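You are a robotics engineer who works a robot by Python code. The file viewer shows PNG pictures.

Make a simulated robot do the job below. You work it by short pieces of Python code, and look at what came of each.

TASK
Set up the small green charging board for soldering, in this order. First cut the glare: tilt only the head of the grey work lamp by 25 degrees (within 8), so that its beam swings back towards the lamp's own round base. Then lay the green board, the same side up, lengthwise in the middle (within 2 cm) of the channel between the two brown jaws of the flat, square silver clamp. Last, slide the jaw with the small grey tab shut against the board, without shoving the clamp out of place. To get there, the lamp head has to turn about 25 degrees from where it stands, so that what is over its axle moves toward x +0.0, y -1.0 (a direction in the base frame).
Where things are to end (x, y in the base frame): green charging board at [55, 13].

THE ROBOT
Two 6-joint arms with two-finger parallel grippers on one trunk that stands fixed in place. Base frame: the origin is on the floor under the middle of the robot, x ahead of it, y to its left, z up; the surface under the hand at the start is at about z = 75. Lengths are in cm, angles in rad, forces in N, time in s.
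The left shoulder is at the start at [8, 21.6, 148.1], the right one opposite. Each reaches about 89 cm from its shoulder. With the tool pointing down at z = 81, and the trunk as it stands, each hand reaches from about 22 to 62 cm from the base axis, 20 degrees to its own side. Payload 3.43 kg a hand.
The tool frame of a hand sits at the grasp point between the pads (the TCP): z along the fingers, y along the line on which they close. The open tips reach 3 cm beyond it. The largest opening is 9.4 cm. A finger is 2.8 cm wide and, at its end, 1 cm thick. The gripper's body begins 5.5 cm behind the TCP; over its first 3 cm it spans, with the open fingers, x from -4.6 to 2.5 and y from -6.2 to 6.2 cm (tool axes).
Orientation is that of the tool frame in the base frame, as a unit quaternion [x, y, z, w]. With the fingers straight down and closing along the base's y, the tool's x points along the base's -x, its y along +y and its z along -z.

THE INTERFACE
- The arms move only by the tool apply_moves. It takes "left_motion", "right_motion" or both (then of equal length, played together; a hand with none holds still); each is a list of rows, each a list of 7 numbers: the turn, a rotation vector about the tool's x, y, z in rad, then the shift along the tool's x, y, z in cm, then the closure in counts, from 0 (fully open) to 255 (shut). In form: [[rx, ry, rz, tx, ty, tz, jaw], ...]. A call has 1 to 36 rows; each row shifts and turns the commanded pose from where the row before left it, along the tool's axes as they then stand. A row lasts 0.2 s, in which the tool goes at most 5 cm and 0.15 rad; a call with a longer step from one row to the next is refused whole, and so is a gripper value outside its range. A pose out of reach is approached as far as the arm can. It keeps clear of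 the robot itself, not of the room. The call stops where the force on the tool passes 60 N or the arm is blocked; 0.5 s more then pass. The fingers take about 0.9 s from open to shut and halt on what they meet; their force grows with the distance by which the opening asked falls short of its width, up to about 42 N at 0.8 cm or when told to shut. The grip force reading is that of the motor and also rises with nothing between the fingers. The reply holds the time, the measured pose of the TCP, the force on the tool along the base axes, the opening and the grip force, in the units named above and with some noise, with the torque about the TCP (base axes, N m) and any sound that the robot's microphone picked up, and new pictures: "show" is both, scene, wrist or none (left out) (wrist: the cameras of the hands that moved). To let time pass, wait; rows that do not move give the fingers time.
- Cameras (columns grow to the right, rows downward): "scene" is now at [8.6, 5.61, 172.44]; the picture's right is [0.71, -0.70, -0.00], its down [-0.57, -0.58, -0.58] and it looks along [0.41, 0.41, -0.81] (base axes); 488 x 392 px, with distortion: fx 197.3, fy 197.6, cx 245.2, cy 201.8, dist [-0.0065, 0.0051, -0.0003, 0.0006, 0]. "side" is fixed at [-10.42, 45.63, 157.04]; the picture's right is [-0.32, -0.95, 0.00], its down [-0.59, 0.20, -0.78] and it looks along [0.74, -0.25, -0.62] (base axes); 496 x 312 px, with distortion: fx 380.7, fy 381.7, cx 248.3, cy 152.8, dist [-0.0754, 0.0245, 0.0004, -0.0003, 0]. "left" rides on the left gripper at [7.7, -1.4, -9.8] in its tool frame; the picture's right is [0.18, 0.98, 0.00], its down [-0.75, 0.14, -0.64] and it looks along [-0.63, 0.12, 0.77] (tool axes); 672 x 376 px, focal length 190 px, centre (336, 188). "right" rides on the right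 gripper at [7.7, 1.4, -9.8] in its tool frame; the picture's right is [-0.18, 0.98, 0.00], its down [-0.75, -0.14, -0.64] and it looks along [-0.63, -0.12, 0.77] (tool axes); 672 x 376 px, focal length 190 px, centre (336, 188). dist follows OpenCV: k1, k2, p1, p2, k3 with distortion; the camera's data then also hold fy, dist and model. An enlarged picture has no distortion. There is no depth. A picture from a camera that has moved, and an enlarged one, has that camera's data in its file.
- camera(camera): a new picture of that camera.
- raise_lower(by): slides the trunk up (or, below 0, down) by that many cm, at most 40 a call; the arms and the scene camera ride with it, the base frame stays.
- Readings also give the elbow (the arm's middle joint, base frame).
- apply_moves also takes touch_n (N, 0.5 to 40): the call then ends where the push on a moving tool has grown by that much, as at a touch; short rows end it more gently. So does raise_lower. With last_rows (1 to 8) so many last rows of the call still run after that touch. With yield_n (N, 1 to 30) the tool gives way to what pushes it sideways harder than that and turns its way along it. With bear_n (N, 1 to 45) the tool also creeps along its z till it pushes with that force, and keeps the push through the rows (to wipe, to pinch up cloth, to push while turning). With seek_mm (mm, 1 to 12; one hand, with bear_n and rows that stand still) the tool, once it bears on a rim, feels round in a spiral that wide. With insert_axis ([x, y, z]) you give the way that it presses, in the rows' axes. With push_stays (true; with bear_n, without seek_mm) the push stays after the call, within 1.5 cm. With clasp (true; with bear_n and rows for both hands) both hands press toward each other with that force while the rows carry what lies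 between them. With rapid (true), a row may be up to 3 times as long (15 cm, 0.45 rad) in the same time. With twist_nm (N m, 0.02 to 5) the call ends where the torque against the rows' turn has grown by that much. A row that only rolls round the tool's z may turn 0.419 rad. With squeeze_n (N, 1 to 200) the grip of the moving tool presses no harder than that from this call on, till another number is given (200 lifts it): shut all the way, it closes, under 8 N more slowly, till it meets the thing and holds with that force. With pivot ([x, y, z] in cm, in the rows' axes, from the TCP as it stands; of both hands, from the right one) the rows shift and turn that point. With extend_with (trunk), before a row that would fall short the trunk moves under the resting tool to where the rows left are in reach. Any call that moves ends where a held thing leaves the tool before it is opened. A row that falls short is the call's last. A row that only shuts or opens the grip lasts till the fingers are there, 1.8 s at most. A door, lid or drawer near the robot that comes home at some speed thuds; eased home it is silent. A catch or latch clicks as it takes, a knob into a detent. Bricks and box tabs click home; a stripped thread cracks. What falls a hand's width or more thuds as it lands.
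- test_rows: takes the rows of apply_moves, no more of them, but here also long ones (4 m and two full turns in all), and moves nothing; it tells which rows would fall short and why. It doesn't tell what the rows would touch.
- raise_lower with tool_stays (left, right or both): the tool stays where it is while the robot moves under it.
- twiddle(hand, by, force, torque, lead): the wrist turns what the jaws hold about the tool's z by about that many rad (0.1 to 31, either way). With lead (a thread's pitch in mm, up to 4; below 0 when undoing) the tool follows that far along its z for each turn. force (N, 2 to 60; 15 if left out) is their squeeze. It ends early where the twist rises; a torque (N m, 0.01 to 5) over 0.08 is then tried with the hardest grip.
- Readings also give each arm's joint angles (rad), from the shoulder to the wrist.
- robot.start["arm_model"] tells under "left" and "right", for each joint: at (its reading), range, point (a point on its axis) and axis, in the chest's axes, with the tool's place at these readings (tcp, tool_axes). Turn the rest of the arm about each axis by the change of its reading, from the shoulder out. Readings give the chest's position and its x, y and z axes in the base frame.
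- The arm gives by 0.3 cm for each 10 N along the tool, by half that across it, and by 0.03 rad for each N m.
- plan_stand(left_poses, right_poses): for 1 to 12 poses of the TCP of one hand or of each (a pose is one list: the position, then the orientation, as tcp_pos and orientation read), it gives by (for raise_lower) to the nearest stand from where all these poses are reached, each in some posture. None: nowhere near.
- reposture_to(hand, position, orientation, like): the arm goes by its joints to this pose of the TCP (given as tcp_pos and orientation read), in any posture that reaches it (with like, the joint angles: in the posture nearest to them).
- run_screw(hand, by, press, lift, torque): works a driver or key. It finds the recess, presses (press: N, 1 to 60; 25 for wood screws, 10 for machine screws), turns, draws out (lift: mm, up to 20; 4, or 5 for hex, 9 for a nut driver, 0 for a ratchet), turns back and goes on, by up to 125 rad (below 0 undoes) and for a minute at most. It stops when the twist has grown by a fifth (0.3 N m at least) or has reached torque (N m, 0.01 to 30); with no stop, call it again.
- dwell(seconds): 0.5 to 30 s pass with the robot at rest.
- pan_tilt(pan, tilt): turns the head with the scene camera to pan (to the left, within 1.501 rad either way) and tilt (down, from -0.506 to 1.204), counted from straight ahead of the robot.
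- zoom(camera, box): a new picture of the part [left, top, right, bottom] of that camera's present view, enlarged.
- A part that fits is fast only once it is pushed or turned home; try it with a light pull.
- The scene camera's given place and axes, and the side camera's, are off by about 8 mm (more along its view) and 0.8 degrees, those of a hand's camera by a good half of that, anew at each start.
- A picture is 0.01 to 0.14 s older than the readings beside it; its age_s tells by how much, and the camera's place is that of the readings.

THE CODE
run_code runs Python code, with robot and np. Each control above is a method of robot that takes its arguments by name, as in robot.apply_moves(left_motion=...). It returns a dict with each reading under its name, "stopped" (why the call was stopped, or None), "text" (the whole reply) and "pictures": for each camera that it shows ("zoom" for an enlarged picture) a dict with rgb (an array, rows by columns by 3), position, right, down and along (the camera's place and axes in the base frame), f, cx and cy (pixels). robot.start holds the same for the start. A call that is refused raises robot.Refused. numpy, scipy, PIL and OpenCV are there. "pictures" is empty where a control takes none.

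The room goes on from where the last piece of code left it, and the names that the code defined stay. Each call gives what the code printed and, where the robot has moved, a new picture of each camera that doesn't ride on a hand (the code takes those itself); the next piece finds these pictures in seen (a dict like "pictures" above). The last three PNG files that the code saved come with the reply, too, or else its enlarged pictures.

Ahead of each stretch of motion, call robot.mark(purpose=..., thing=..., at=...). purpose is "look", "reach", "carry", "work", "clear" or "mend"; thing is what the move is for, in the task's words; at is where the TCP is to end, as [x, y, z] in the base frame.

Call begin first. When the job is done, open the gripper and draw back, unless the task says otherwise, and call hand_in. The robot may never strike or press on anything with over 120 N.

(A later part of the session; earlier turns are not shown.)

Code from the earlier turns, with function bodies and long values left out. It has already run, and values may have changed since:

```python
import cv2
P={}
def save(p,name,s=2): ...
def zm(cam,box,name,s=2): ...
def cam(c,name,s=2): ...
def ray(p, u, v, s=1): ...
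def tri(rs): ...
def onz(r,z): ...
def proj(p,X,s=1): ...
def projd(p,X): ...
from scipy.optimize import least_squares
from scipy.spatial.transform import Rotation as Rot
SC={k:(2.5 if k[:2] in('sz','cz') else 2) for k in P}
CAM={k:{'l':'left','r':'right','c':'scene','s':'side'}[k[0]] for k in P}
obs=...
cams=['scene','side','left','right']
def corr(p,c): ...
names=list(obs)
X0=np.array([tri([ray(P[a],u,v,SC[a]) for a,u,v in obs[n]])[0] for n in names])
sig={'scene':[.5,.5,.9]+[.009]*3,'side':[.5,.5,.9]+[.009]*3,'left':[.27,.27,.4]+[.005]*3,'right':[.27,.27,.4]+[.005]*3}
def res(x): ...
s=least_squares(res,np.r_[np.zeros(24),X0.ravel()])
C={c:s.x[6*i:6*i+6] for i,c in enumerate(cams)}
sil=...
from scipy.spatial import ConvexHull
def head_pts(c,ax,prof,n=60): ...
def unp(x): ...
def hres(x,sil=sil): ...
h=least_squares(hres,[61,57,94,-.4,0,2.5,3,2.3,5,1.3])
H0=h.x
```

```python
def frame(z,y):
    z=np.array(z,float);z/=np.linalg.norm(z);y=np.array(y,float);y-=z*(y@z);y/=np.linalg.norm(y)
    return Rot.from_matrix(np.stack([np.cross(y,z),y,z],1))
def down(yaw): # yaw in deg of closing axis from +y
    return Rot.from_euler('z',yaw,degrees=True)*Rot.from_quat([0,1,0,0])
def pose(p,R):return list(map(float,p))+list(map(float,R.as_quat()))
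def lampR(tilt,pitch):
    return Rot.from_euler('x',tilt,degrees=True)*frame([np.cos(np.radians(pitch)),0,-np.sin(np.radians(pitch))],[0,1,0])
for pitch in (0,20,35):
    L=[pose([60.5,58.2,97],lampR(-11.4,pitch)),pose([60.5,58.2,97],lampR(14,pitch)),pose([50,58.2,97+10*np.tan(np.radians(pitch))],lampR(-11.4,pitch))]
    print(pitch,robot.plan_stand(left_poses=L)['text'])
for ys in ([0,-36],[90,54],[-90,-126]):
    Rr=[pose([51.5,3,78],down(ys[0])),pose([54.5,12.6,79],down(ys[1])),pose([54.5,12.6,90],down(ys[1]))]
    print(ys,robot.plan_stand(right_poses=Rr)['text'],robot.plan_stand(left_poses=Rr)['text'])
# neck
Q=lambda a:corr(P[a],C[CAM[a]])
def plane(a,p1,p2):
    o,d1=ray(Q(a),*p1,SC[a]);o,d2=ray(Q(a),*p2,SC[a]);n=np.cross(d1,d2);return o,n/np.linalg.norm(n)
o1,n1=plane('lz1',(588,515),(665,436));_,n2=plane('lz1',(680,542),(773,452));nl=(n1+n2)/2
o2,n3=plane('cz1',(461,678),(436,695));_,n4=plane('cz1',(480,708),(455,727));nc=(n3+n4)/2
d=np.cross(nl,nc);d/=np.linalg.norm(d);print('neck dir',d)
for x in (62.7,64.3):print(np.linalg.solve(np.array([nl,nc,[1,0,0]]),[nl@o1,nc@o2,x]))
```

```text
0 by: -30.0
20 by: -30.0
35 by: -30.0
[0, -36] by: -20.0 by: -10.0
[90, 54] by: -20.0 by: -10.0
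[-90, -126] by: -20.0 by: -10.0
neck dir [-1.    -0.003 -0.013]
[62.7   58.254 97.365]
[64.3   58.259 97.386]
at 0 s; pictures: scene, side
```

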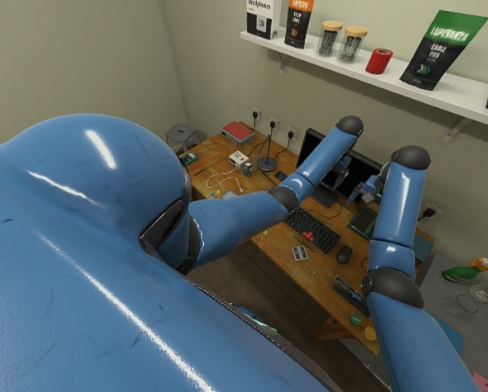

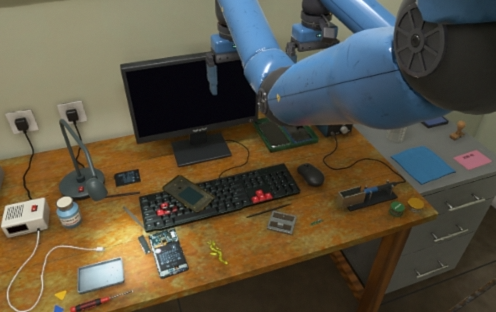

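```python
AM=robot.start['arm_model']
def fk(hand,q,chest):
    m=AM[hand];R=np.eye(3);t=np.zeros(3);pts=[]
    for i in range(7):
        a=np.array(m['axis'][i]);p=np.array(m['point'][i]);pts.append(R@p+t+chest)
        if np.linalg.norm(a)<.5:continue
        Ri=Rot.from_rotvec(a/np.linalg.norm(a)*(q[i]-m['at'][i])).as_matrix()
        t=t+R@(p-Ri@p);R=R@Ri
    return R@np.array(m['tcp'])+t+chest,Rot.from_matrix(R@np.array(m['tool_axes']).T),np.array(pts)
idx=[0,1,3,4,5,6]
def ik(hand,p,R,chest,q0):
    def f(x):
        q=np.zeros(7);q[idx]=x;a,b,_=fk(hand,q,chest)
        return np.r_[a-p,20*(b*R.inv()).as_rotvec()]
    rg=np.array(AM[hand]['range'])[idx]
    s=least_squares(f,np.clip(np.array(q0)[idx],rg[:,0]+1e-4,rg[:,1]-1e-4),bounds=(rg[:,0],rg[:,1]))
    q=np.zeros(7);q[idx]=s.x;return q,np.linalg.norm(s.fun)
for dz in(-15,-20,-25,-30):
    ch=np.array([.06,0,147.98+dz]);print('---',dz)
    for pitch in(0,20):
        for p,t in(([50,58.2,97+10*np.tan(np.radians(pitch))],-11.4),([60,58.2,96.7],-11.4),([60,58.4,96.7],14)):
            q,e=ik('left',np.array(p),lampR(t,pitch),ch,[.8,.5,0,1,1,-1,-1]);print('L',pitch,q,round(e,2),fk('left',q,ch)[2][3])
    for hand in('right','left'):
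      for p,y in(([51.5,3,78],0),([54.5,12.6,79],-36),([54.5,12.6,88],-36)):
        q,e=ik(hand,np.array(p),down(y),ch,AM[hand]['at']);print(hand,q,round(e,2),fk(hand,q,ch)[2][3])
```

```text
--- -15
L 0 [ 1.041  0.191  0.     1.46   1.524 -1.043 -1.279] 0.0 [13.347 30.632 98.133]
L 0 [ 0.861  0.371  0.     1.194  1.575 -0.861 -1.379] 0.0 [ 18.822  34.124 100.57 ]
L 0 [ 0.864  0.376  0.     1.187  1.578 -0.864 -1.826] 0.0 [ 18.895  34.278 100.654]
L 20 [ 1.032  0.276  0.     1.675  1.062 -1.299 -0.826] 0.0 [14.916 33.089 99.15 ]
L 20 [ 0.86   0.423  0.     1.328  1.053 -1.056 -0.925] 0.0 [ 19.932  35.396 101.49 ]
L 20 [ 0.821  0.359  0.     1.425  0.928 -0.909 -1.237] 0.0 [ 19.06   33.41  100.381]
right [-0.514  0.418  0.     1.177  0.    -1.596  0.514] 0.0 [ 23.786 -12.665 101.399]
right [-0.634  0.735  0.     0.663  0.    -1.398  1.262] 0.0 [ 29.812  -5.555 108.608]
right [-0.634  0.683  0.     1.043  0.    -1.727  1.262] 0.0 [ 28.766  -6.325 107.239]
left [-0.403  0.333  0.     1.308  0.    -1.641  0.403] 0.0 [22.12  15.536 99.963]
left [-0.19   0.334  0.     1.338  0.    -1.672 -0.438] 0.0 [23.106 18.647 99.979]
left [-0.19   0.365  0.     1.575  0.    -1.941 -0.438] 0.0 [ 24.108  18.455 100.473]
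--- -20
L 0 [ 1.041  0.197  0.     1.608  1.435 -1.057 -1.101] 0.0 [13.451 30.81  93.196]
L 0 [ 0.861  0.364  0.     1.361  1.439 -0.871 -1.169] 0.0 [18.685 33.963 95.462]
L 0 [ 0.864  0.369  0.     1.354  1.442 -0.874 -1.616] 0.0 [18.749 34.106 95.539]
L 20 [ 1.032  0.322  0.     1.774  1.032 -1.371 -0.697] 0.0 [15.697 34.398 94.795]
L 20 [ 0.86   0.444  0.     1.454  0.989 -1.133 -0.785] 0.0 [20.351 35.883 96.871]
L 20 [ 0.821  0.384  0.     1.547  0.848 -1.001 -1.099] 0.0 [19.599 33.99  95.787]
right [-0.514  0.416  0.     1.337  0.    -1.754  0.514] 0.0 [ 23.734 -12.695  96.364]
right [-0.634  0.687  0.     0.911  0.    -1.598  1.262] 0.0 [ 28.847  -6.265 102.341]
right [-0.634  0.703  0.     1.165  0.    -1.868  1.262] 0.0 [ 29.166  -6.031 102.746]
left [-0.403  0.337  0.     1.458  0.    -1.795  0.403] 0.0 [22.262 15.475 95.035]
left [-0.19   0.343  0.     1.481  0.    -1.824 -0.438] 0.0 [23.398 18.591 95.119]
left [-0.19   0.38   0.     1.685  0.    -2.007 -0.438] 1.55 [24.608 18.359 95.735]
--- -25
L 0 [ 1.041  0.224  0.     1.732  1.354 -1.083 -0.933] 0.0 [13.919 31.607 88.495]
L 0 [ 0.861  0.381  0.     1.493  1.319 -0.9   -0.98 ] 0.0 [19.034 34.369 90.738]
L 0 [ 0.864  0.385  0.     1.487  1.322 -0.902 -1.427] 0.0 [19.09  34.506 90.811]
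L 20 [ 1.032  0.385  0.     1.851  1.012 -1.444 -0.576] 0.0 [16.76  36.176 90.809]
L 20 [ 0.86   0.483  0.     1.552  0.941 -1.211 -0.663] 0.0 [21.144 36.804 92.642]
L 20 [ 0.821  0.427  0.     1.643  0.789 -1.097 -0.981] 0.0 [20.535 34.995 91.55 ]
right [-0.514  0.437  0.     1.462  0.    -1.9    0.514] 0.0 [ 24.3   -12.375  91.744]
right [-0.634  0.685  0.     1.071  0.    -1.756  1.262] 0.0 [28.807 -6.295 97.291]
right [-0.634  0.742  0.     1.252  0.    -1.995  1.262] 0.0 [29.958 -5.45  98.808]
left [-0.403  0.363  0.     1.578  0.    -1.941  0.403] 0.0 [23.038 15.145 90.445]
left [-0.19   0.372  0.     1.596  0.    -1.969 -0.438] 0.0 [24.344 18.409 90.595]
left [-0.19   0.38   0.     1.798  0.    -2.007 -0.438] 4.35 [24.605 18.36  90.733]
--- -30
L 0 [ 1.041  0.27   0.     1.833  1.282 -1.12  -0.773] 0.0 [14.717 32.969 84.069]
L 0 [ 0.861  0.417  0.     1.599  1.217 -0.942 -0.811] 0.0 [19.786 35.244 86.369]
L 0 [ 0.864  0.421  0.     1.592  1.22  -0.944 -1.258] 0.0 [19.833 35.374 86.443]
L 20 [ 1.032  0.465  0.     1.907  1.002 -1.517 -0.46 ] 0.0 [18.049 38.333 87.271]
L 20 [ 0.86   0.54   0.     1.626  0.906 -1.29  -0.553] 0.0 [22.238 38.076 88.824]
L 20 [ 0.821  0.487  0.     1.716  0.747 -1.193 -0.879] 0.0 [21.798 36.352 87.709]
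right [-0.514  0.467  0.     1.564  0.    -2.007  0.514] 0.68 [ 25.093 -11.927  87.308]
right [-0.634  0.709  0.     1.185  0.    -1.895  1.262] 0.0 [29.298 -5.935 92.917]
right [-0.634  0.789  0.     1.285  0.    -2.007  1.262] 2.46 [30.839 -4.802 95.098]
left [-0.403  0.378  0.     1.688  0.    -2.007  0.403] 1.57 [23.496 14.949 85.699]
left [-0.19   0.38   0.     1.708  0.    -2.007 -0.438] 2.12 [24.586 18.363 85.723]
left [-0.19   0.391  0.     1.899  0.    -2.007 -0.438] 7.0 [24.938 18.296 85.913]
at 0 s; pictures: none, as the robot has not moved
```

```python
from scipy.spatial.transform import Slerp
ST=dict(robot.start)
def upd(r):
    ST.update({k:v for k,v in r.items() if k!='pictures'});return r
def cur(h):return np.array(ST[h+'_tcp_pos'],float),Rot.from_quat(ST[h+'_orientation'])
def torows(p0,R0,poses,jaws):
    rows=[]
    for (p,R),j in zip(poses,jaws):
        rows.append([*map(float,(R0.inv()*R).as_rotvec()),*map(float,R0.inv().apply(p-p0)),float(j)]);p0,R0=p,R
    return rows
def path(p0,R0,p1,R1,via=None,vmax=3.5,wmax=.13,nmin=2):
    p1=np.array(p1,float);ctrl=[p0]+[np.array(v,float) for v in (via or [])]+[p1]
    def bez(t):
        c=ctrl
        while len(c)>1:c=[a*(1-t)+b*t for a,b in zip(c,c[1:])]
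        return c[0]
    sl=Slerp([0,1],Rot.concatenate([R0,R1]))
    for n in range(nmin,37):
        u=np.arange(1,n+1)/n;t=.5*u+.5*(3*u*u-2*u**3)
        ps=[(bez(x),sl(min(x,1))) for x in t]
        rw=np.array(torows(p0,R0,ps,[0]*n))
        if np.linalg.norm(rw[:,:3],axis=1).max()<=wmax and np.linalg.norm(rw[:,3:6],axis=1).max()<=vmax:break
    return ps
def cnt(w):return float(np.clip(255*(1-w/9.4),0,255))
RL=lampR(-11.4,0)
axle=np.array([60.7,58.26,97.37])
pre=axle+[-10.7,0,0]+RL.apply([0.7,0,0])
robot.mark(purpose='reach',thing='head of the grey work lamp',at=list(map(float,pre)))
r=upd(robot.raise_lower(by=-17));print(r['text'])
p0,R0=cur('left')
ps=path(p0,R0,pre,RL,via=[[54,34,99],[47,52,98]])
rows=torows(p0,R0,ps,np.linspace(0,cnt(7.5),len(ps)))
t=robot.test_rows(left_motion=rows);print(len(rows),t)
q=np.array(ST['left_joint angles'])
for p,R in ps:
    q,e=ik('left',p,R,np.array(ST['chest position']),q);print(p,q,round(e,2))
```

```text
t: 2.6
left_tcp_pos: [68.27, 21.64, 98.36]
left_orientation: [0.0, 1.0, 0.0, 0.001]
left_contact_force: [-0.3, 0.4, 0.2]
left_moment: [-0.03, 0.01, 0.0]
left_opening: 9.4
left_grasp_force: 0.1
left_joint angles: [0.0, 0.846, 0.0, 1.129, 0.0, -1.976, -0.002]
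left_elbow: [37.79, 21.69, 109.71]
right_tcp_pos: [63.64, 3.62, 100.39]
right_orientation: [0.0, 1.0, 0.0, 0.0]
right_contact_force: [0.1, 0.6, 0.2]
right_moment: [-0.01, 0.02, -0.01]
right_opening: 9.39
right_grasp_force: 0.1
right_joint angles: [-0.426, 0.897, 0.0, 1.094, 0.0, -1.99, 0.426]
right_elbow: [35.85, -8.92, 111.12]
trunk travel left (down, up): [-64.2, 19.8]
chest position: [0.0, 0.04, 130.99]
chest axes: [[1.0, 0.0, 0.0], [0.0, 1.0, 0.0], [0.0, 0.0, 1.0]]
head pan, tilt: [0.791, 0.949]
18 {'stopped': None, 'text': 'every row is in reach', 'every row is in reach': '', 'pictures': {}}
[66.913 22.852 98.417] [ 0.024  0.773  0.     1.272  0.007 -1.993 -0.016] 0.0
[65.274 24.419 98.474] [ 0.055  0.692  0.     1.425  0.019 -2.002 -0.035] 0.0
[63.438 26.318 98.522] [ 0.098  0.608  0.     1.575  0.039 -1.996 -0.06 ] 0.0
[61.488 28.521 98.552] [ 0.153  0.524  0.     1.716  0.07  -1.971 -0.09 ] 0.0
[59.508 30.985 98.557] [ 0.222  0.44   0.     1.839  0.115 -1.925 -0.126] 0.0
[57.571 33.656 98.531] [ 0.306  0.36   0.     1.94   0.176 -1.858 -0.171] 0.0
[55.748 36.47  98.473] [ 0.403  0.286  0.     2.014  0.254 -1.774 -0.226] 0.0
[54.095 39.351 98.38 ] [ 0.509  0.222  0.     2.056  0.349 -1.677 -0.293] 0.0
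[52.659 42.22  98.255] [ 0.618  0.172  0.     2.067  0.459 -1.575 -0.373] 0.0
[51.471 45.    98.103] [ 0.722  0.136  0.     2.049  0.58  -1.475 -0.464] 0.0
[50.549 47.617 97.927] [ 0.814  0.117  0.     2.006  0.707 -1.382 -0.562] 0.0
[49.896 50.007 97.736] [ 0.889  0.11   0.     1.945  0.836 -1.301 -0.665] 0.0
[49.498 52.123 97.536] [ 0.947  0.114  0.     1.872  0.965 -1.231 -0.768] 0.0
[49.328 53.933 97.336] [ 0.988  0.125  0.     1.793  1.089 -1.172 -0.871] 0.0
[49.347 55.425 97.143] [ 1.015  0.14   0.     1.714  1.207 -1.124 -0.97 ] 0.0
[49.503 56.605 96.965] [ 1.03   0.157  0.     1.639  1.316 -1.088 -1.064] 0.0
[49.741 57.493 96.81 ] [ 1.036  0.174  0.     1.571  1.413 -1.061 -1.147] 0.0
[50.    58.122 96.684] [ 1.038  0.189  0.     1.515  1.492 -1.043 -1.217] 0.0
at 3 s; pictures: scene, side
```

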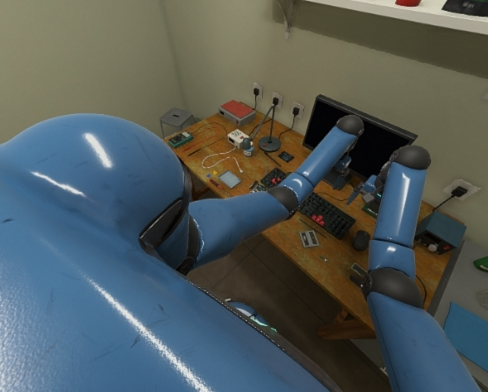

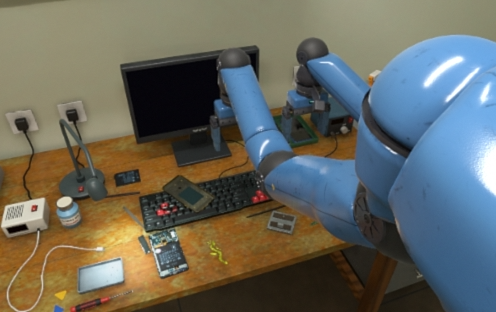

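```python
TP={}
def shot(c,name,box=None,s=2):
    p=cam(c,name,s) if box is None else zm(c,box,name,s)
    SC[name]=s;CAM[name]=c
    if c in('left','right'):TP[name]=cur(c)
    return p
shot('left','l1');shot('right','r1');shot('scene','cz4',[215,95,295,170],2.5)
r=upd(robot.apply_moves(left_motion=rows));print(r['text'])
shot('left','l2');shot('left','lz4',[270,70,430,220]);shot('scene','cz5',[190,100,290,190],2.5)
```

```text
cz4 5.22 times; it has an f, cx and cy of its own (392, 488, 3)
t: 7.1
left_tcp_pos: [50.03, 58.06, 96.76]
left_orientation: [-0.068, 0.705, -0.07, 0.702]
left_contact_force: [-0.1, 0.8, -0.4]
left_moment: [0.0, 0.0, 0.0]
left_opening: 7.37
left_grasp_force: 0.1
left_joint angles: [1.04, 0.188, 0.0, 1.52, 1.487, -1.049, -1.215]
left_elbow: [13.65, 30.64, 96.33]
right_tcp_pos: [63.65, 3.64, 100.34]
right_orientation: [0.0, 1.0, 0.0, 0.0]
right_contact_force: [-0.3, -0.6, -0.5]
right_moment: [-0.01, -0.06, -0.02]
right_opening: 9.39
right_grasp_force: 0.0
right_joint angles: [-0.426, 0.895, 0.0, 1.093, 0.0, -1.99, 0.426]
right_elbow: [35.85, -8.92, 111.12]
left joints allow a turn about the tool's z of: [1.745, -4.189]
trunk travel left (down, up): [-64.2, 19.8]
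chest position: [0.03, 0.06, 130.99]
chest axes: [[1.0, 0.0, -0.0003], [0.0, 1.0, -0.0002], [0.0003, 0.0002, 1.0]]
head pan, tilt: [0.791, 0.949]
lz4 2.51 times; it has an f, cx and cy of its own (376, 672, 3)
cz5 4.35 times; it has an f, cx and cy of its own (392, 488, 3)
at 7 s; pictures: scene, side, l2.png, lz4.png, cz5.png
```

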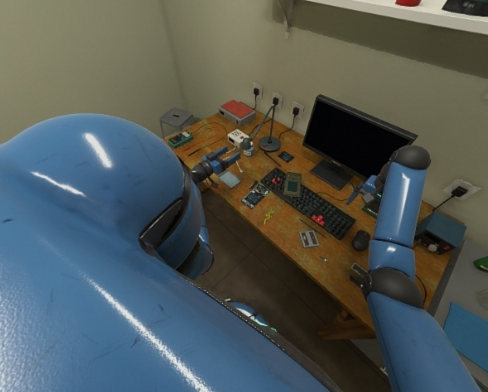

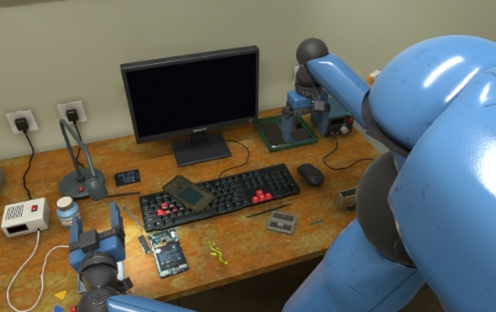

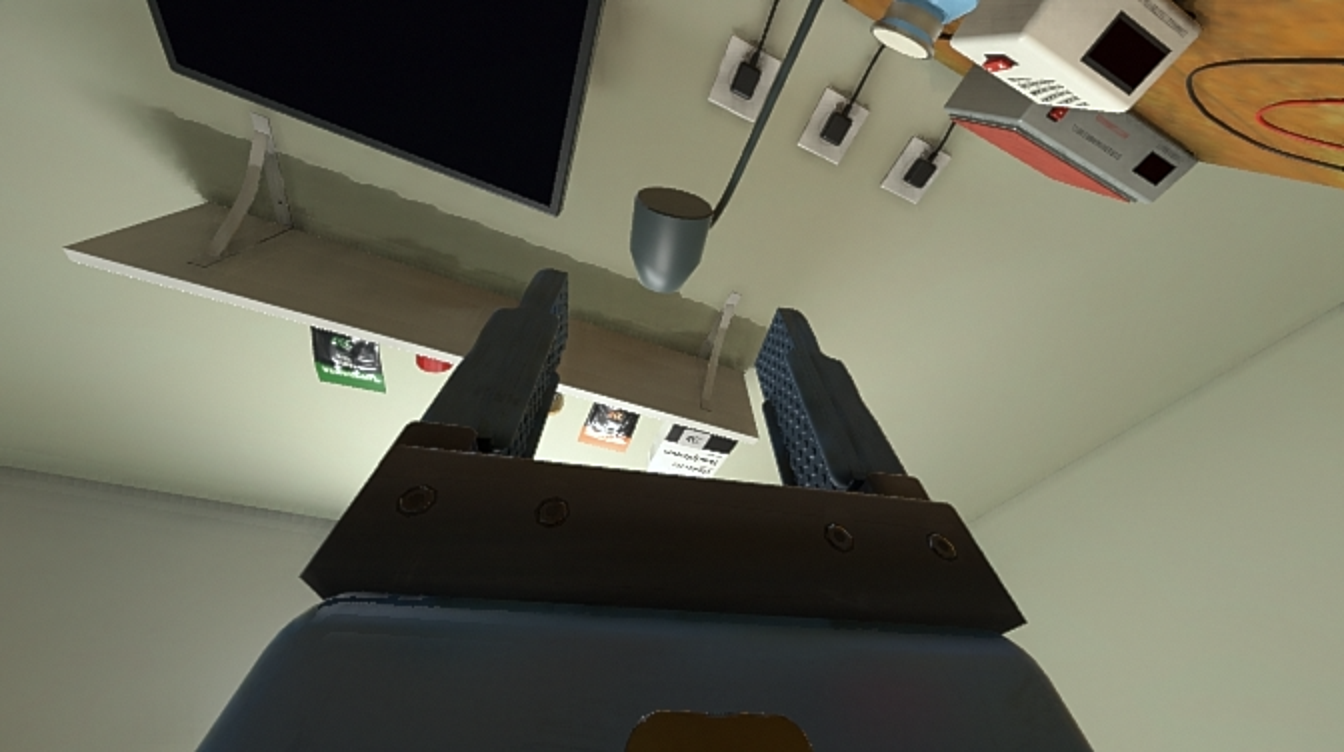

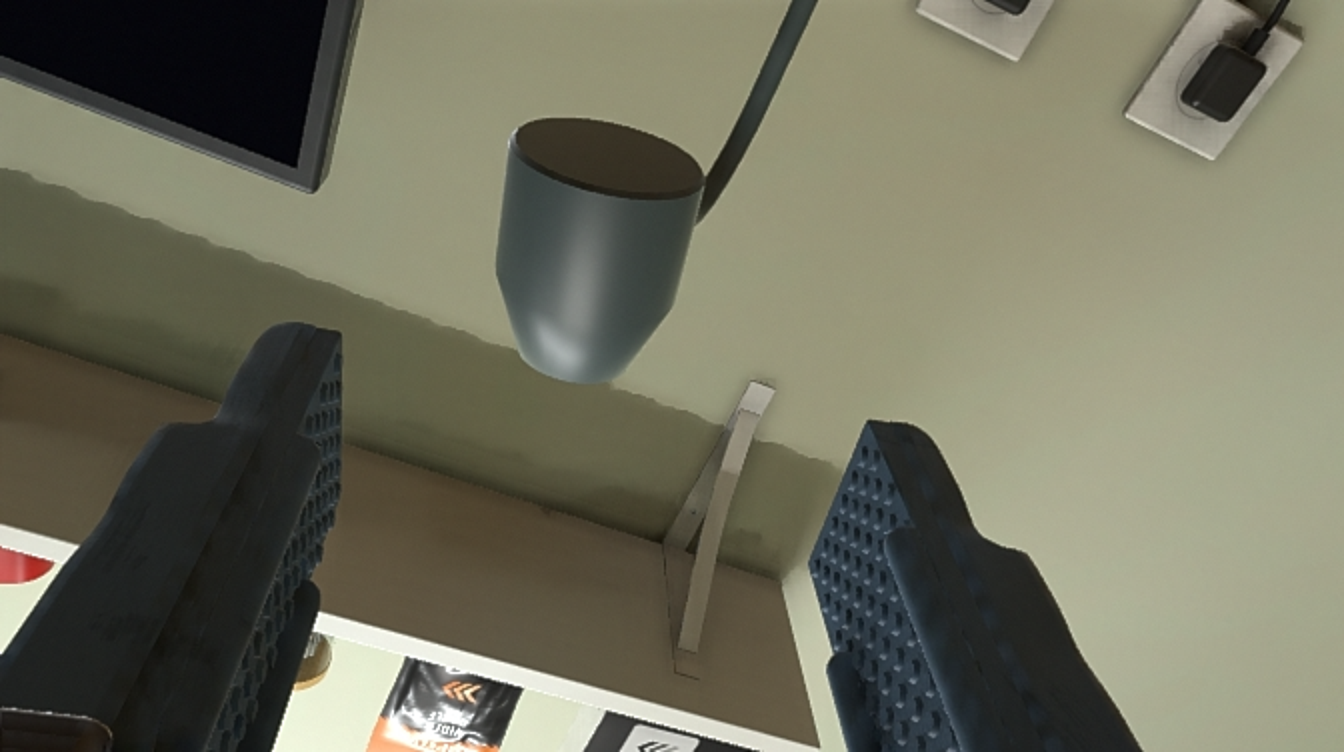

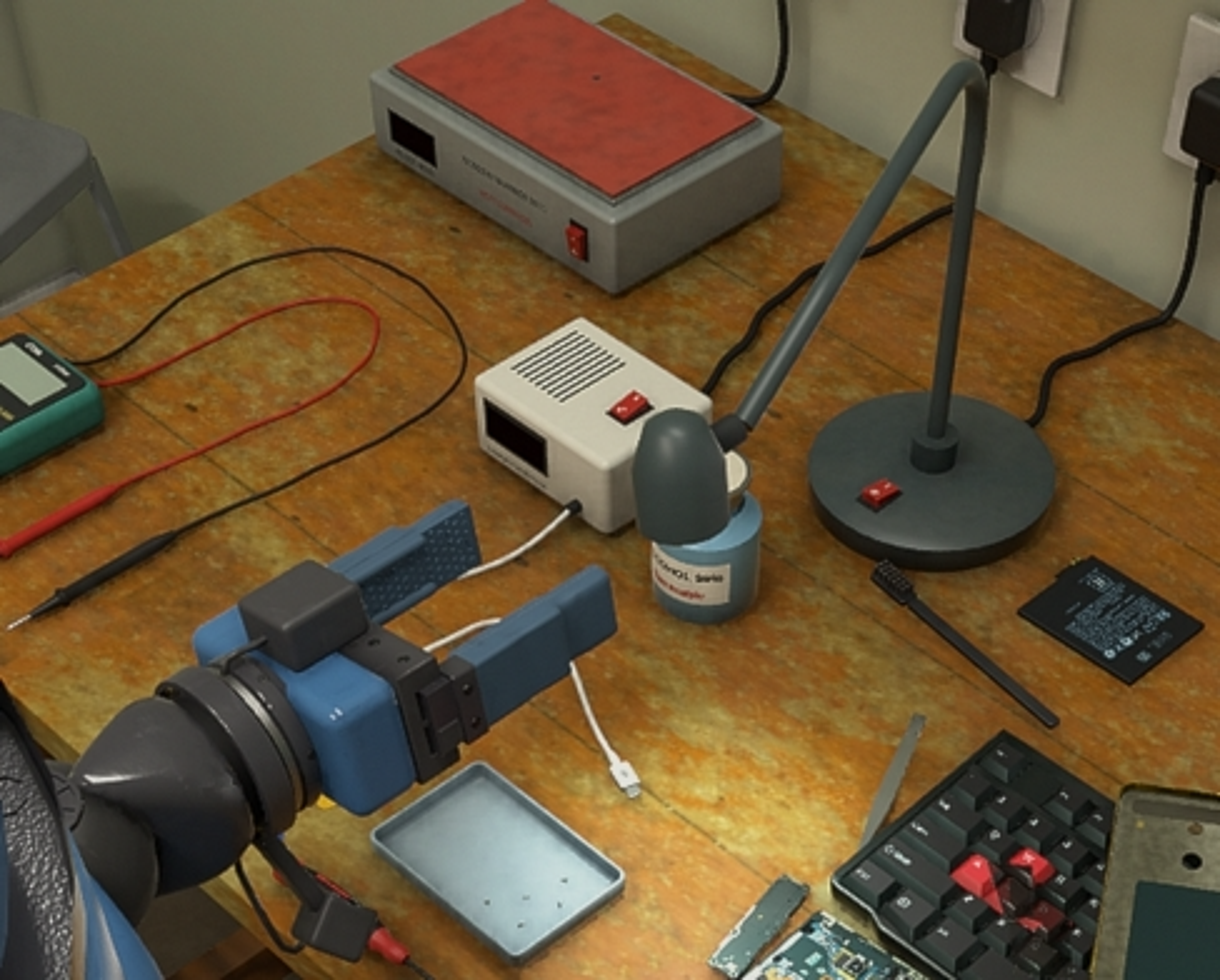

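```python
obs['sw']+=[('cz5',880,491)];obs['col']+=[('cz5',936,434)];obs['sw2']+=[('cz5',630,405)];obs['dot']+=[('cz5',597,77)]
obs['bat']+=[('cz5',1017,611)];obs['red']+=[('cz5',613,197)];obs['red2']+=[('cz5',394,67),('l2',1132,201)];obs['red3']+=[('cz5',758,120),('l2',951,120)]
# tool-fixed fingertip corners: (picture,u,v,hand pose,sx,sy,half opening)
TF=[('lz4',341,332,cur('left'),1,-3.69),('lz4',868,420,cur('left'),1,3.69),('lz4',809,565,cur('left'),-1,3.69),
    ('cz5',470,503,cur('left'),-1,3.69),('cz5',482,563,cur('left'),1,3.69),('cz5',592,565,cur('left'),-1,-3.69)]
def BA():
    global C,XB
    names=list(obs)
    X0=np.array([tri([ray(Q(a),u,v,SC[a]) for a,u,v in obs[n]])[0] for n in names])
    used={a for n in names for a,_,_ in obs[n]}|{t[0] for t in TF}
    def res(x):
        C={c:x[6*i:6*i+6] for i,c in enumerate(cams)};X=x[26:].reshape(-1,3);r=[]
        Q={a:corr(P[a],C[CAM[a]]) for a in used}
        def w(a,Xi):
            return np.hypot(1.5,P[a]['f']*SC[a]*np.hypot(.001,.03/np.linalg.norm(Xi-P[a]['position'])))
        for n,Xi,Xo in zip(names,X,X0):
            for a,u,v in obs[n]:
                r+=list((proj(Q[a],Xi,SC[a])-[u,v])/w(a,Xo))
        for a,u,v,(p,R),sx,y in TF:
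            Xi=p+R.apply([sx*x[24],y,x[25]]);r+=list((proj(Q[a],Xi,SC[a])-[u,v])/w(a,p))
        for c in cams:r+=list(C[c]/sig[c])
        r+=[(x[25]-3)/.05,(x[24]-1.4)/.3]
        r.append((X[names.index('hole')][2]-75.1)/0.4)
        return np.array(r)
    s=least_squares(res,np.r_[np.concatenate([C[c] for c in cams]),1.4,3,X0.ravel()],loss='soft_l1')
    C={c:s.x[6*i:6*i+6] for i,c in enumerate(cams)}
    XB=dict(zip(names,s.x[26:].reshape(-1,3)))
    print(C,s.cost,len(s.fun),s.x[24:26]);return s
s=BA();print({k:XB[k] for k in('arm','hole','screw','bat','col')});print(s.fun[-39:-27])
sil['lz4']=[(513,133),(530,121),(565,117),(620,125),(670,145),(697,164),(705,182),(690,243),(674,304),(645,342),(618,374),(600,382),(575,383),(540,372),(521,354),(508,312),(496,270),(502,205),(509,143)]
sil['cz5']=[(680,408),(700,414),(714,432),(724,458),(728,495),(728,520),(712,537),(680,544),(650,539),(638,525),(634,495),(633,468),(641,437),(653,416)]
h=least_squares(hres,H0);H0=h.x
print(h.x,np.degrees(h.x[3:5]),np.sqrt(np.mean(h.fun**2)))
c,ax,prof=unp(H0);p,R=cur('left')
print('centre',c+2.6*ax,'tool',R.inv().apply(c+2.6*ax-p),R.inv().apply(ax))
```

```text
{'scene': array([ 0.196, -0.152,  1.061, -0.006, -0.001, -0.006]), 'side': array([ 0.386, -0.085, -0.282,  0.001,  0.005,  0.   ]), 'left': array([-0.112, -0.248,  0.513,  0.001,  0.007,  0.008]), 'right': array([-0.096,  0.01 ,  0.708, -0.002, -0.007,  0.002])} 16.501182708286425 189 [1.349 2.882]
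{'arm': array([64.76 , 58.014, 97.106]), 'hole': array([51.894,  1.102, 75.027]), 'screw': array([55.977, 11.438, 75.987]), 'bat': array([85.158, 56.236, 75.178]), 'col': array([89.452, 66.373, 78.795])}
[ 0.508  0.275 -0.311 -0.545 -0.593 -0.266  0.247  0.357  0.51  -0.65  -0.365 -1.115]
[60.825 57.568 94.581 -0.174  0.038  2.005  2.664  1.965  4.421  1.241] [-9.941  2.2  ] 2.5398401061593576
centre [60.925 58.017 97.14 ] tool [-0.413 -0.09  10.893] [-0.999 -0.022  0.034]
at 7 s; pictures: none, as the robot has not moved
```

```python
RL=lampR(-10.2,0)
axle=np.array([60.9,58.02,97.12])
g=axle+[-0.9,0,0]+RL.apply([0.7,0,0])
robot.mark(purpose='reach',thing='head of the grey work lamp',at=list(map(float,g)))
p0,R0=cur('left')
ps=path(p0,R0,g,RL,vmax=2.2)
r=upd(robot.apply_moves(left_motion=torows(p0,R0,ps,[cnt(7.5)]*len(ps))))
def brief(r,h):
    print(r['stopped'],*[l for l in r['text'].split('\n') if not l.startswith(('right' if h=='left' else 'left','chest','head','trunk'))],sep='\n')
brief(r,'left')
shot('left','lz5',[250,90,430,250]);shot('side','sz5',[55,150,135,230],2.5)
print(g)
```

```text
None
t: 8.9
left_tcp_pos: [59.88, 57.97, 96.5]
left_orientation: [-0.065, 0.705, -0.064, 0.704]
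left_contact_force: [0.4, 0.1, 0.1]
left_moment: [0.01, 0.03, 0.04]
left_opening: 7.37
left_grasp_force: 0.1
left_joint angles: [0.857, 0.356, 0.0, 1.274, 1.517, -0.855, -1.307]
left_elbow: [18.88, 33.83, 98.36]
left joints allow a turn about the tool's z of: [1.571, -4.189]
lz5 2.35 times; it has an f, cx and cy of its own (376, 672, 3)
sz5 3.82 times; it has an f, cx and cy of its own (312, 496, 3)
[60.    57.896 96.431]
at 9 s; pictures: scene, side, lz5.png, sz5.png
```

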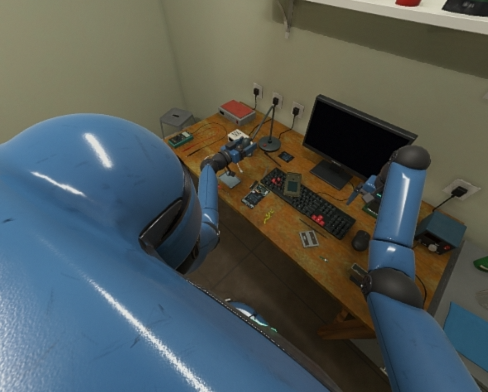

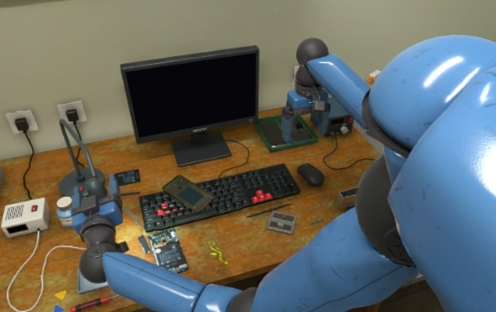

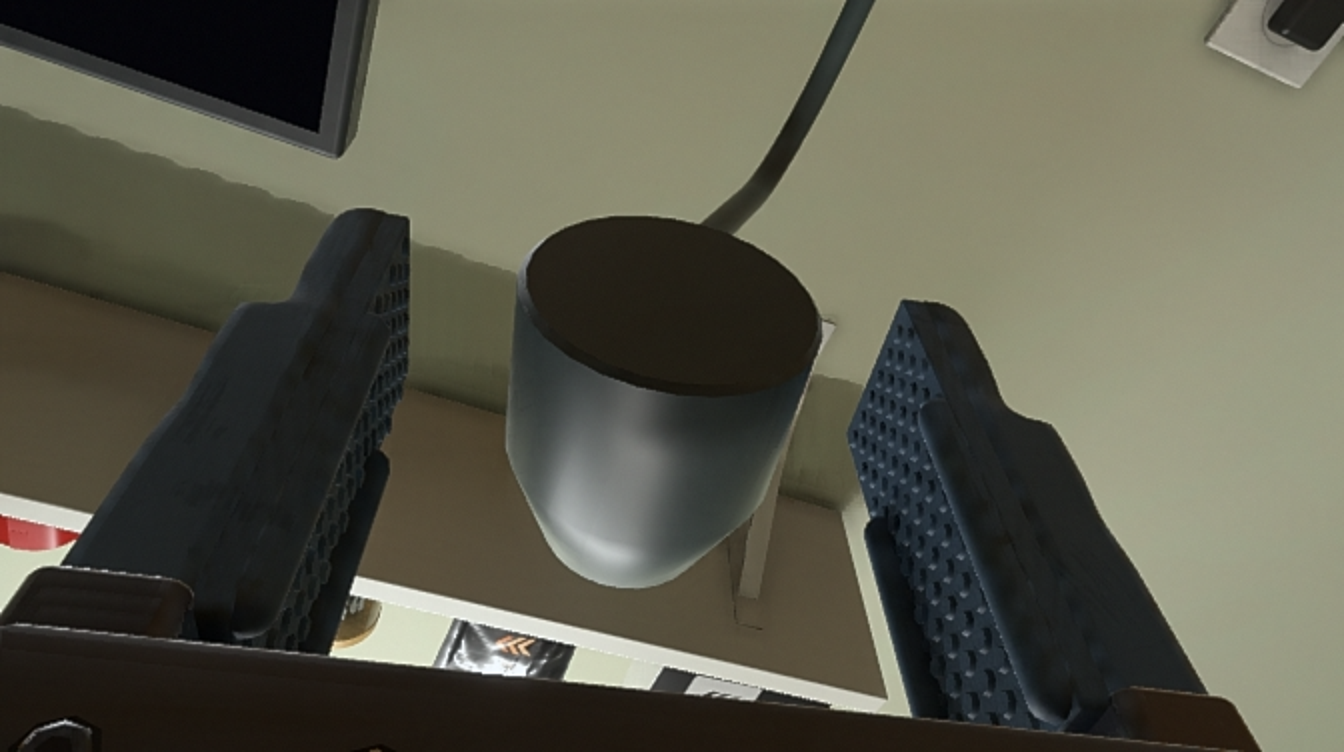

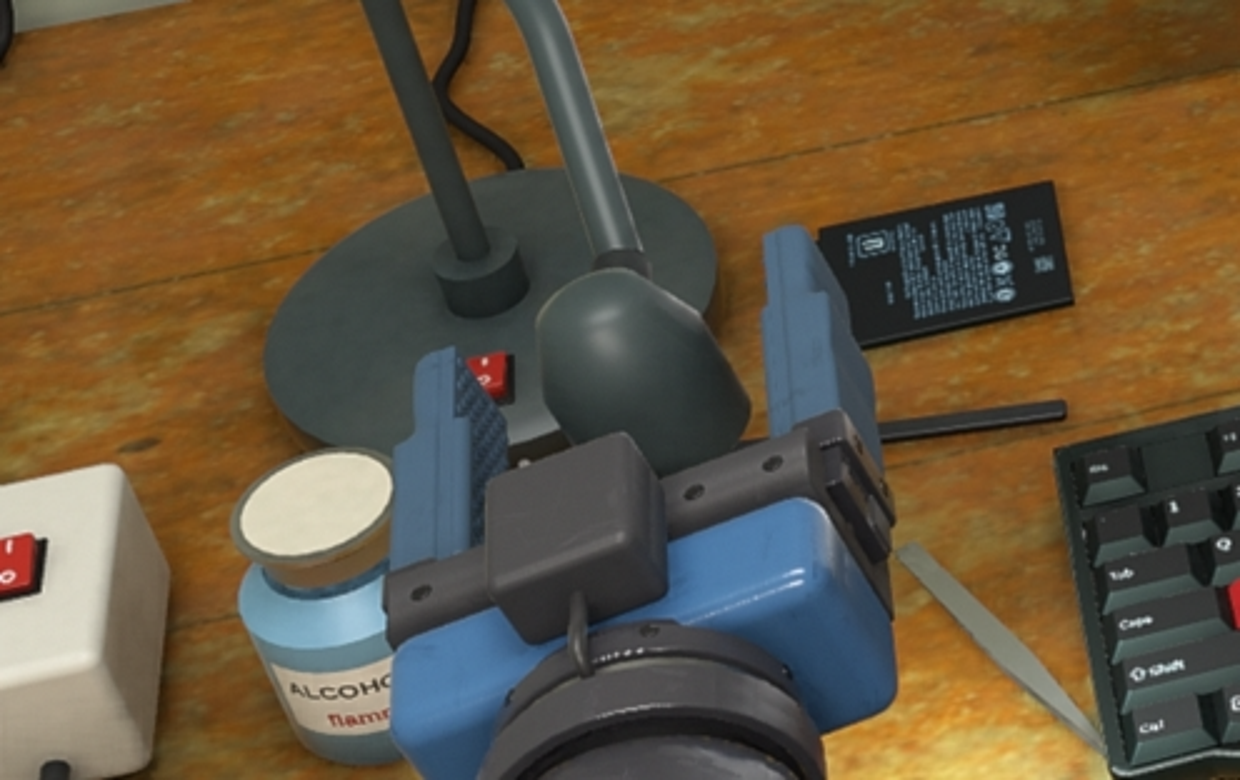

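```python
sil['lz5']=[(519,272),(535,248),(570,226),(635,215),(690,222),(740,238),(790,276),(815,308),(822,335),(797,412),(767,497),(715,545),(672,577),(630,588),(585,580),(556,558),(530,505),(506,447),(510,365)]
h=least_squares(hres,H0);H0=h.x
print(h.x,np.degrees(h.x[3:5]),np.sqrt(np.mean(h.fun**2)))
c,ax,prof=unp(H0);p,R=cur('left')
off=R.inv().apply(c+2.6*ax-p)
print('centre',c+2.6*ax,'tool',off,R.inv().apply(ax))
if abs(off[1])<.3:
    r=upd(robot.apply_moves(left_motion=[[0,0,0,0,0,0,255]],squeeze_n=20));brief(r,'left')
    shot('left','lz6',[250,90,430,250]);shot('side','sz6',[55,150,135,230],2.5)
```

```text
[60.787 57.489 94.582 -0.19   0.055  1.966  2.61   1.979  4.453  1.229] [-10.91    3.132] 3.030413014203269
centre [60.929 57.98  97.131] tool [-0.624 -0.106  1.048] [-0.999  0.008  0.053]
None
t: 12.4
left_tcp_pos: [59.84, 57.92, 96.53]
left_orientation: [-0.065, 0.704, -0.062, 0.704]
left_contact_force: [-1.0, -0.5, -0.4]
left_mean force: [-0.1, -0.18, 0.0]
left_moment: [0.04, -0.01, -0.02]
left_opening: 4.02
left_grasp_force: 20.0
left_joint angles: [0.859, 0.354, 0.0, 1.272, 1.522, -0.855, -1.318]
left_elbow: [18.88, 33.83, 98.36]
left joints allow a turn about the tool's z of: [1.571, -4.189]
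lz6 2.35 times; it has an f, cx and cy of its own (376, 672, 3)
sz6 3.82 times; it has an f, cx and cy of its own (312, 496, 3)
at 12 s; pictures: scene, side, lz6.png, sz6.png
```

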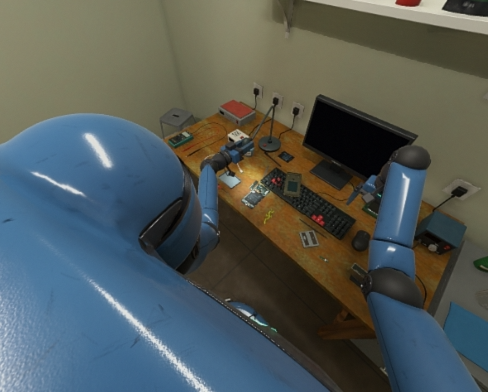

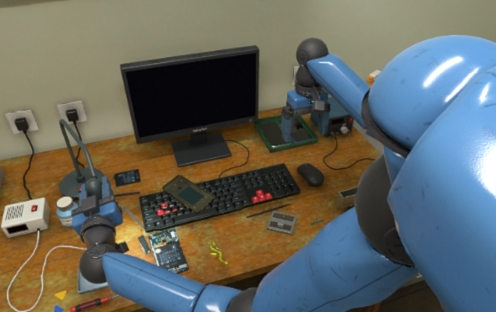

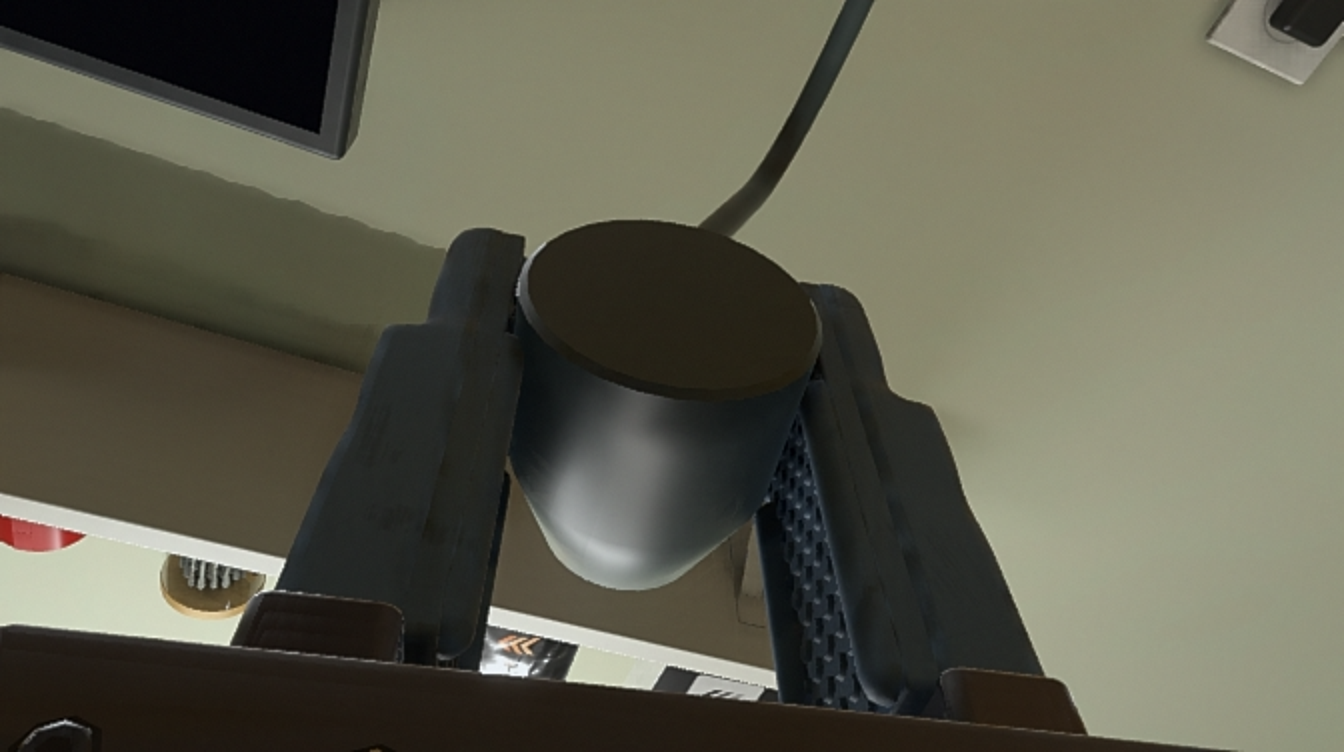

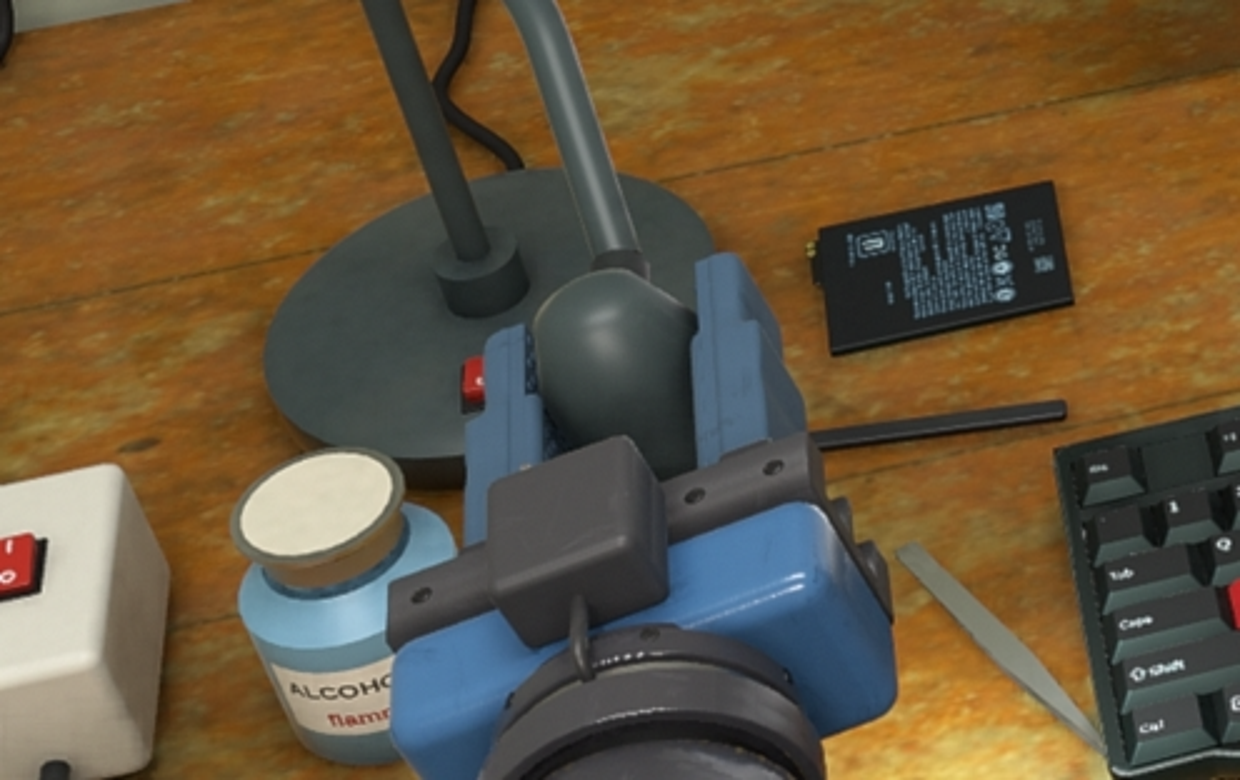

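```python
robot.mark(purpose='work',thing='head of the grey work lamp',at=[59.9,58.2,96.5])
n=9;a=np.radians(25.5)/n
r=upd(robot.apply_moves(left_motion=[[0,0,a,0,0,0,255]]*n,pivot=[-0.6,0,0],twist_nm=1.0));brief(r,'left')
shot('left','lz7',[250,90,430,250]);shot('side','sz7',[55,150,135,230],2.5)
```

```text
None
t: 14.5
left_tcp_pos: [60.05, 58.3, 96.45]
left_orientation: [0.089, 0.702, 0.093, 0.701]
left_contact_force: [-0.9, -0.5, -0.5]
left_moment: [-0.03, 0.06, 0.02]
left_opening: 4.01
left_grasp_force: 20.4
left_joint angles: [0.86, 0.36, 0.0, 1.267, 1.522, -0.855, -1.754]
left_elbow: [18.35, 33.84, 98.64]
left joints allow a turn about the tool's z of: [1.222, -4.712]
lz7 2.35 times; it has an f, cx and cy of its own (376, 672, 3)
sz7 3.82 times; it has an f, cx and cy of its own (312, 496, 3)
at 15 s; pictures: scene, side, lz7.png, sz7.png
```

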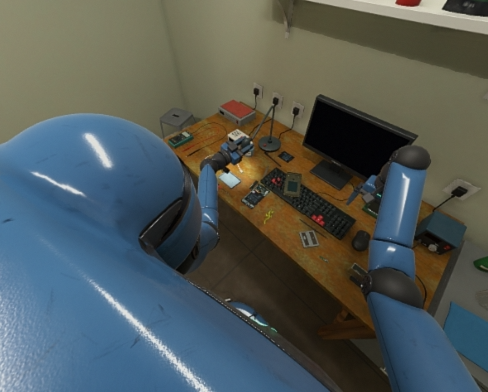

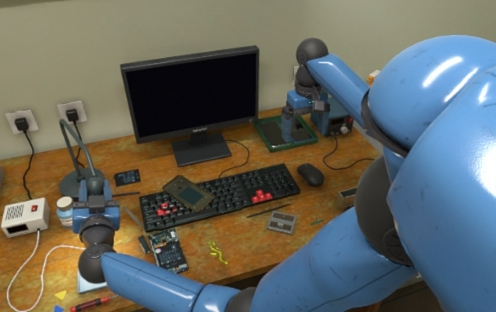

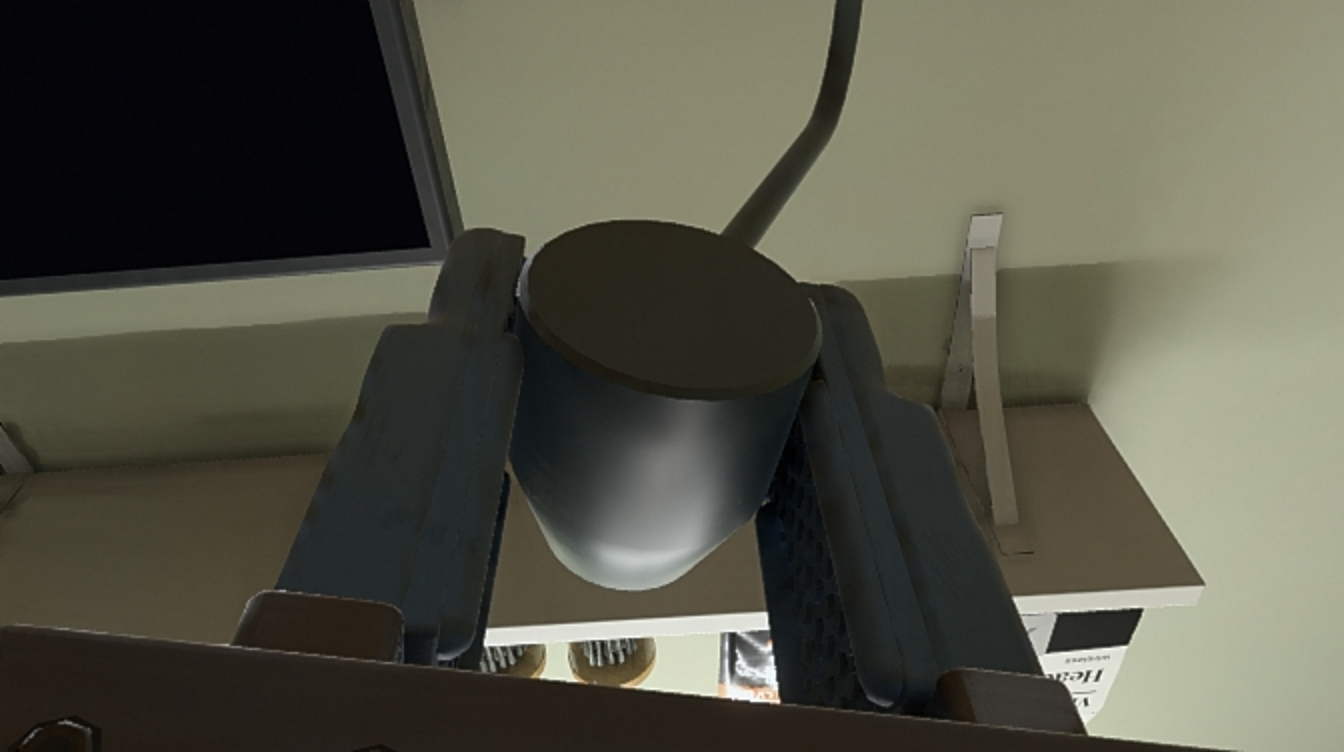

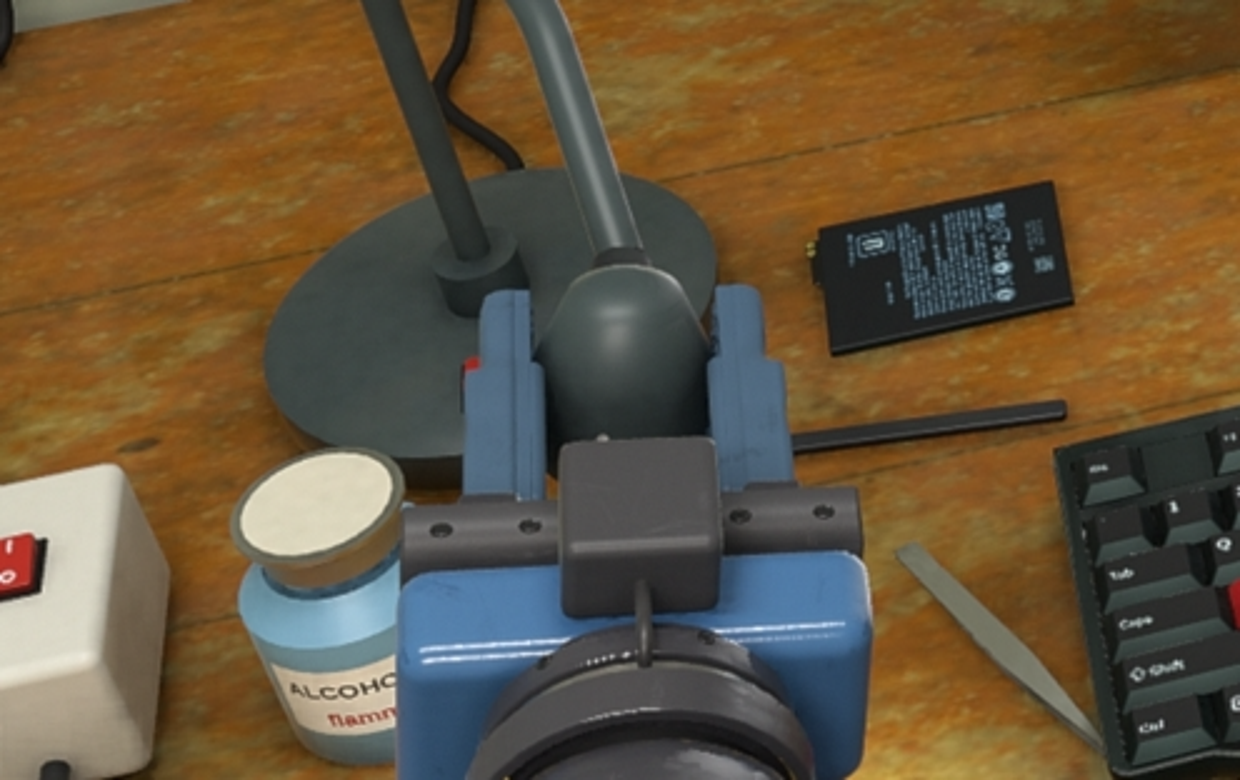

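```python
p0,R0=cur('left');back=p0+R0.apply([0,0,-13])
robot.mark(purpose='clear',thing='head of the grey work lamp',at=list(map(float,back)))
ps=path(p0,R0,back,R0,vmax=2.8)
r=upd(robot.apply_moves(left_motion=[[0,0,0,0,0,0,cnt(7.5)]]+torows(p0,R0,ps,np.linspace(cnt(7.5),0,len(ps)))));brief(r,'left')
shot('left','lz8',[270,70,430,220]);shot('side','sz8',[70,150,125,210],2.5);shot('scene','cz8',[290,222,340,272],2.5)
```

```text
None
t: 17.0
left_tcp_pos: [46.87, 58.22, 96.61]
left_orientation: [0.092, 0.702, 0.093, 0.7]
left_contact_force: [-0.3, 0.5, 0.3]
left_moment: [-0.03, -0.02, 0.03]
left_opening: 9.41
left_grasp_force: 0.1
left_joint angles: [1.107, 0.145, 0.0, 1.571, 1.496, -1.107, -1.67]
left_elbow: [11.94, 29.65, 95.82]
left joints allow a turn about the tool's z of: [1.222, -4.538]
lz8 2.51 times; it has an f, cx and cy of its own (376, 672, 3)
sz8 5.12 times; it has an f, cx and cy of its own (312, 496, 3)
cz8 7.83 times; it has an f, cx and cy of its own (392, 488, 3)
at 17 s; pictures: scene, side, lz8.png, sz8.png, cz8.png
```

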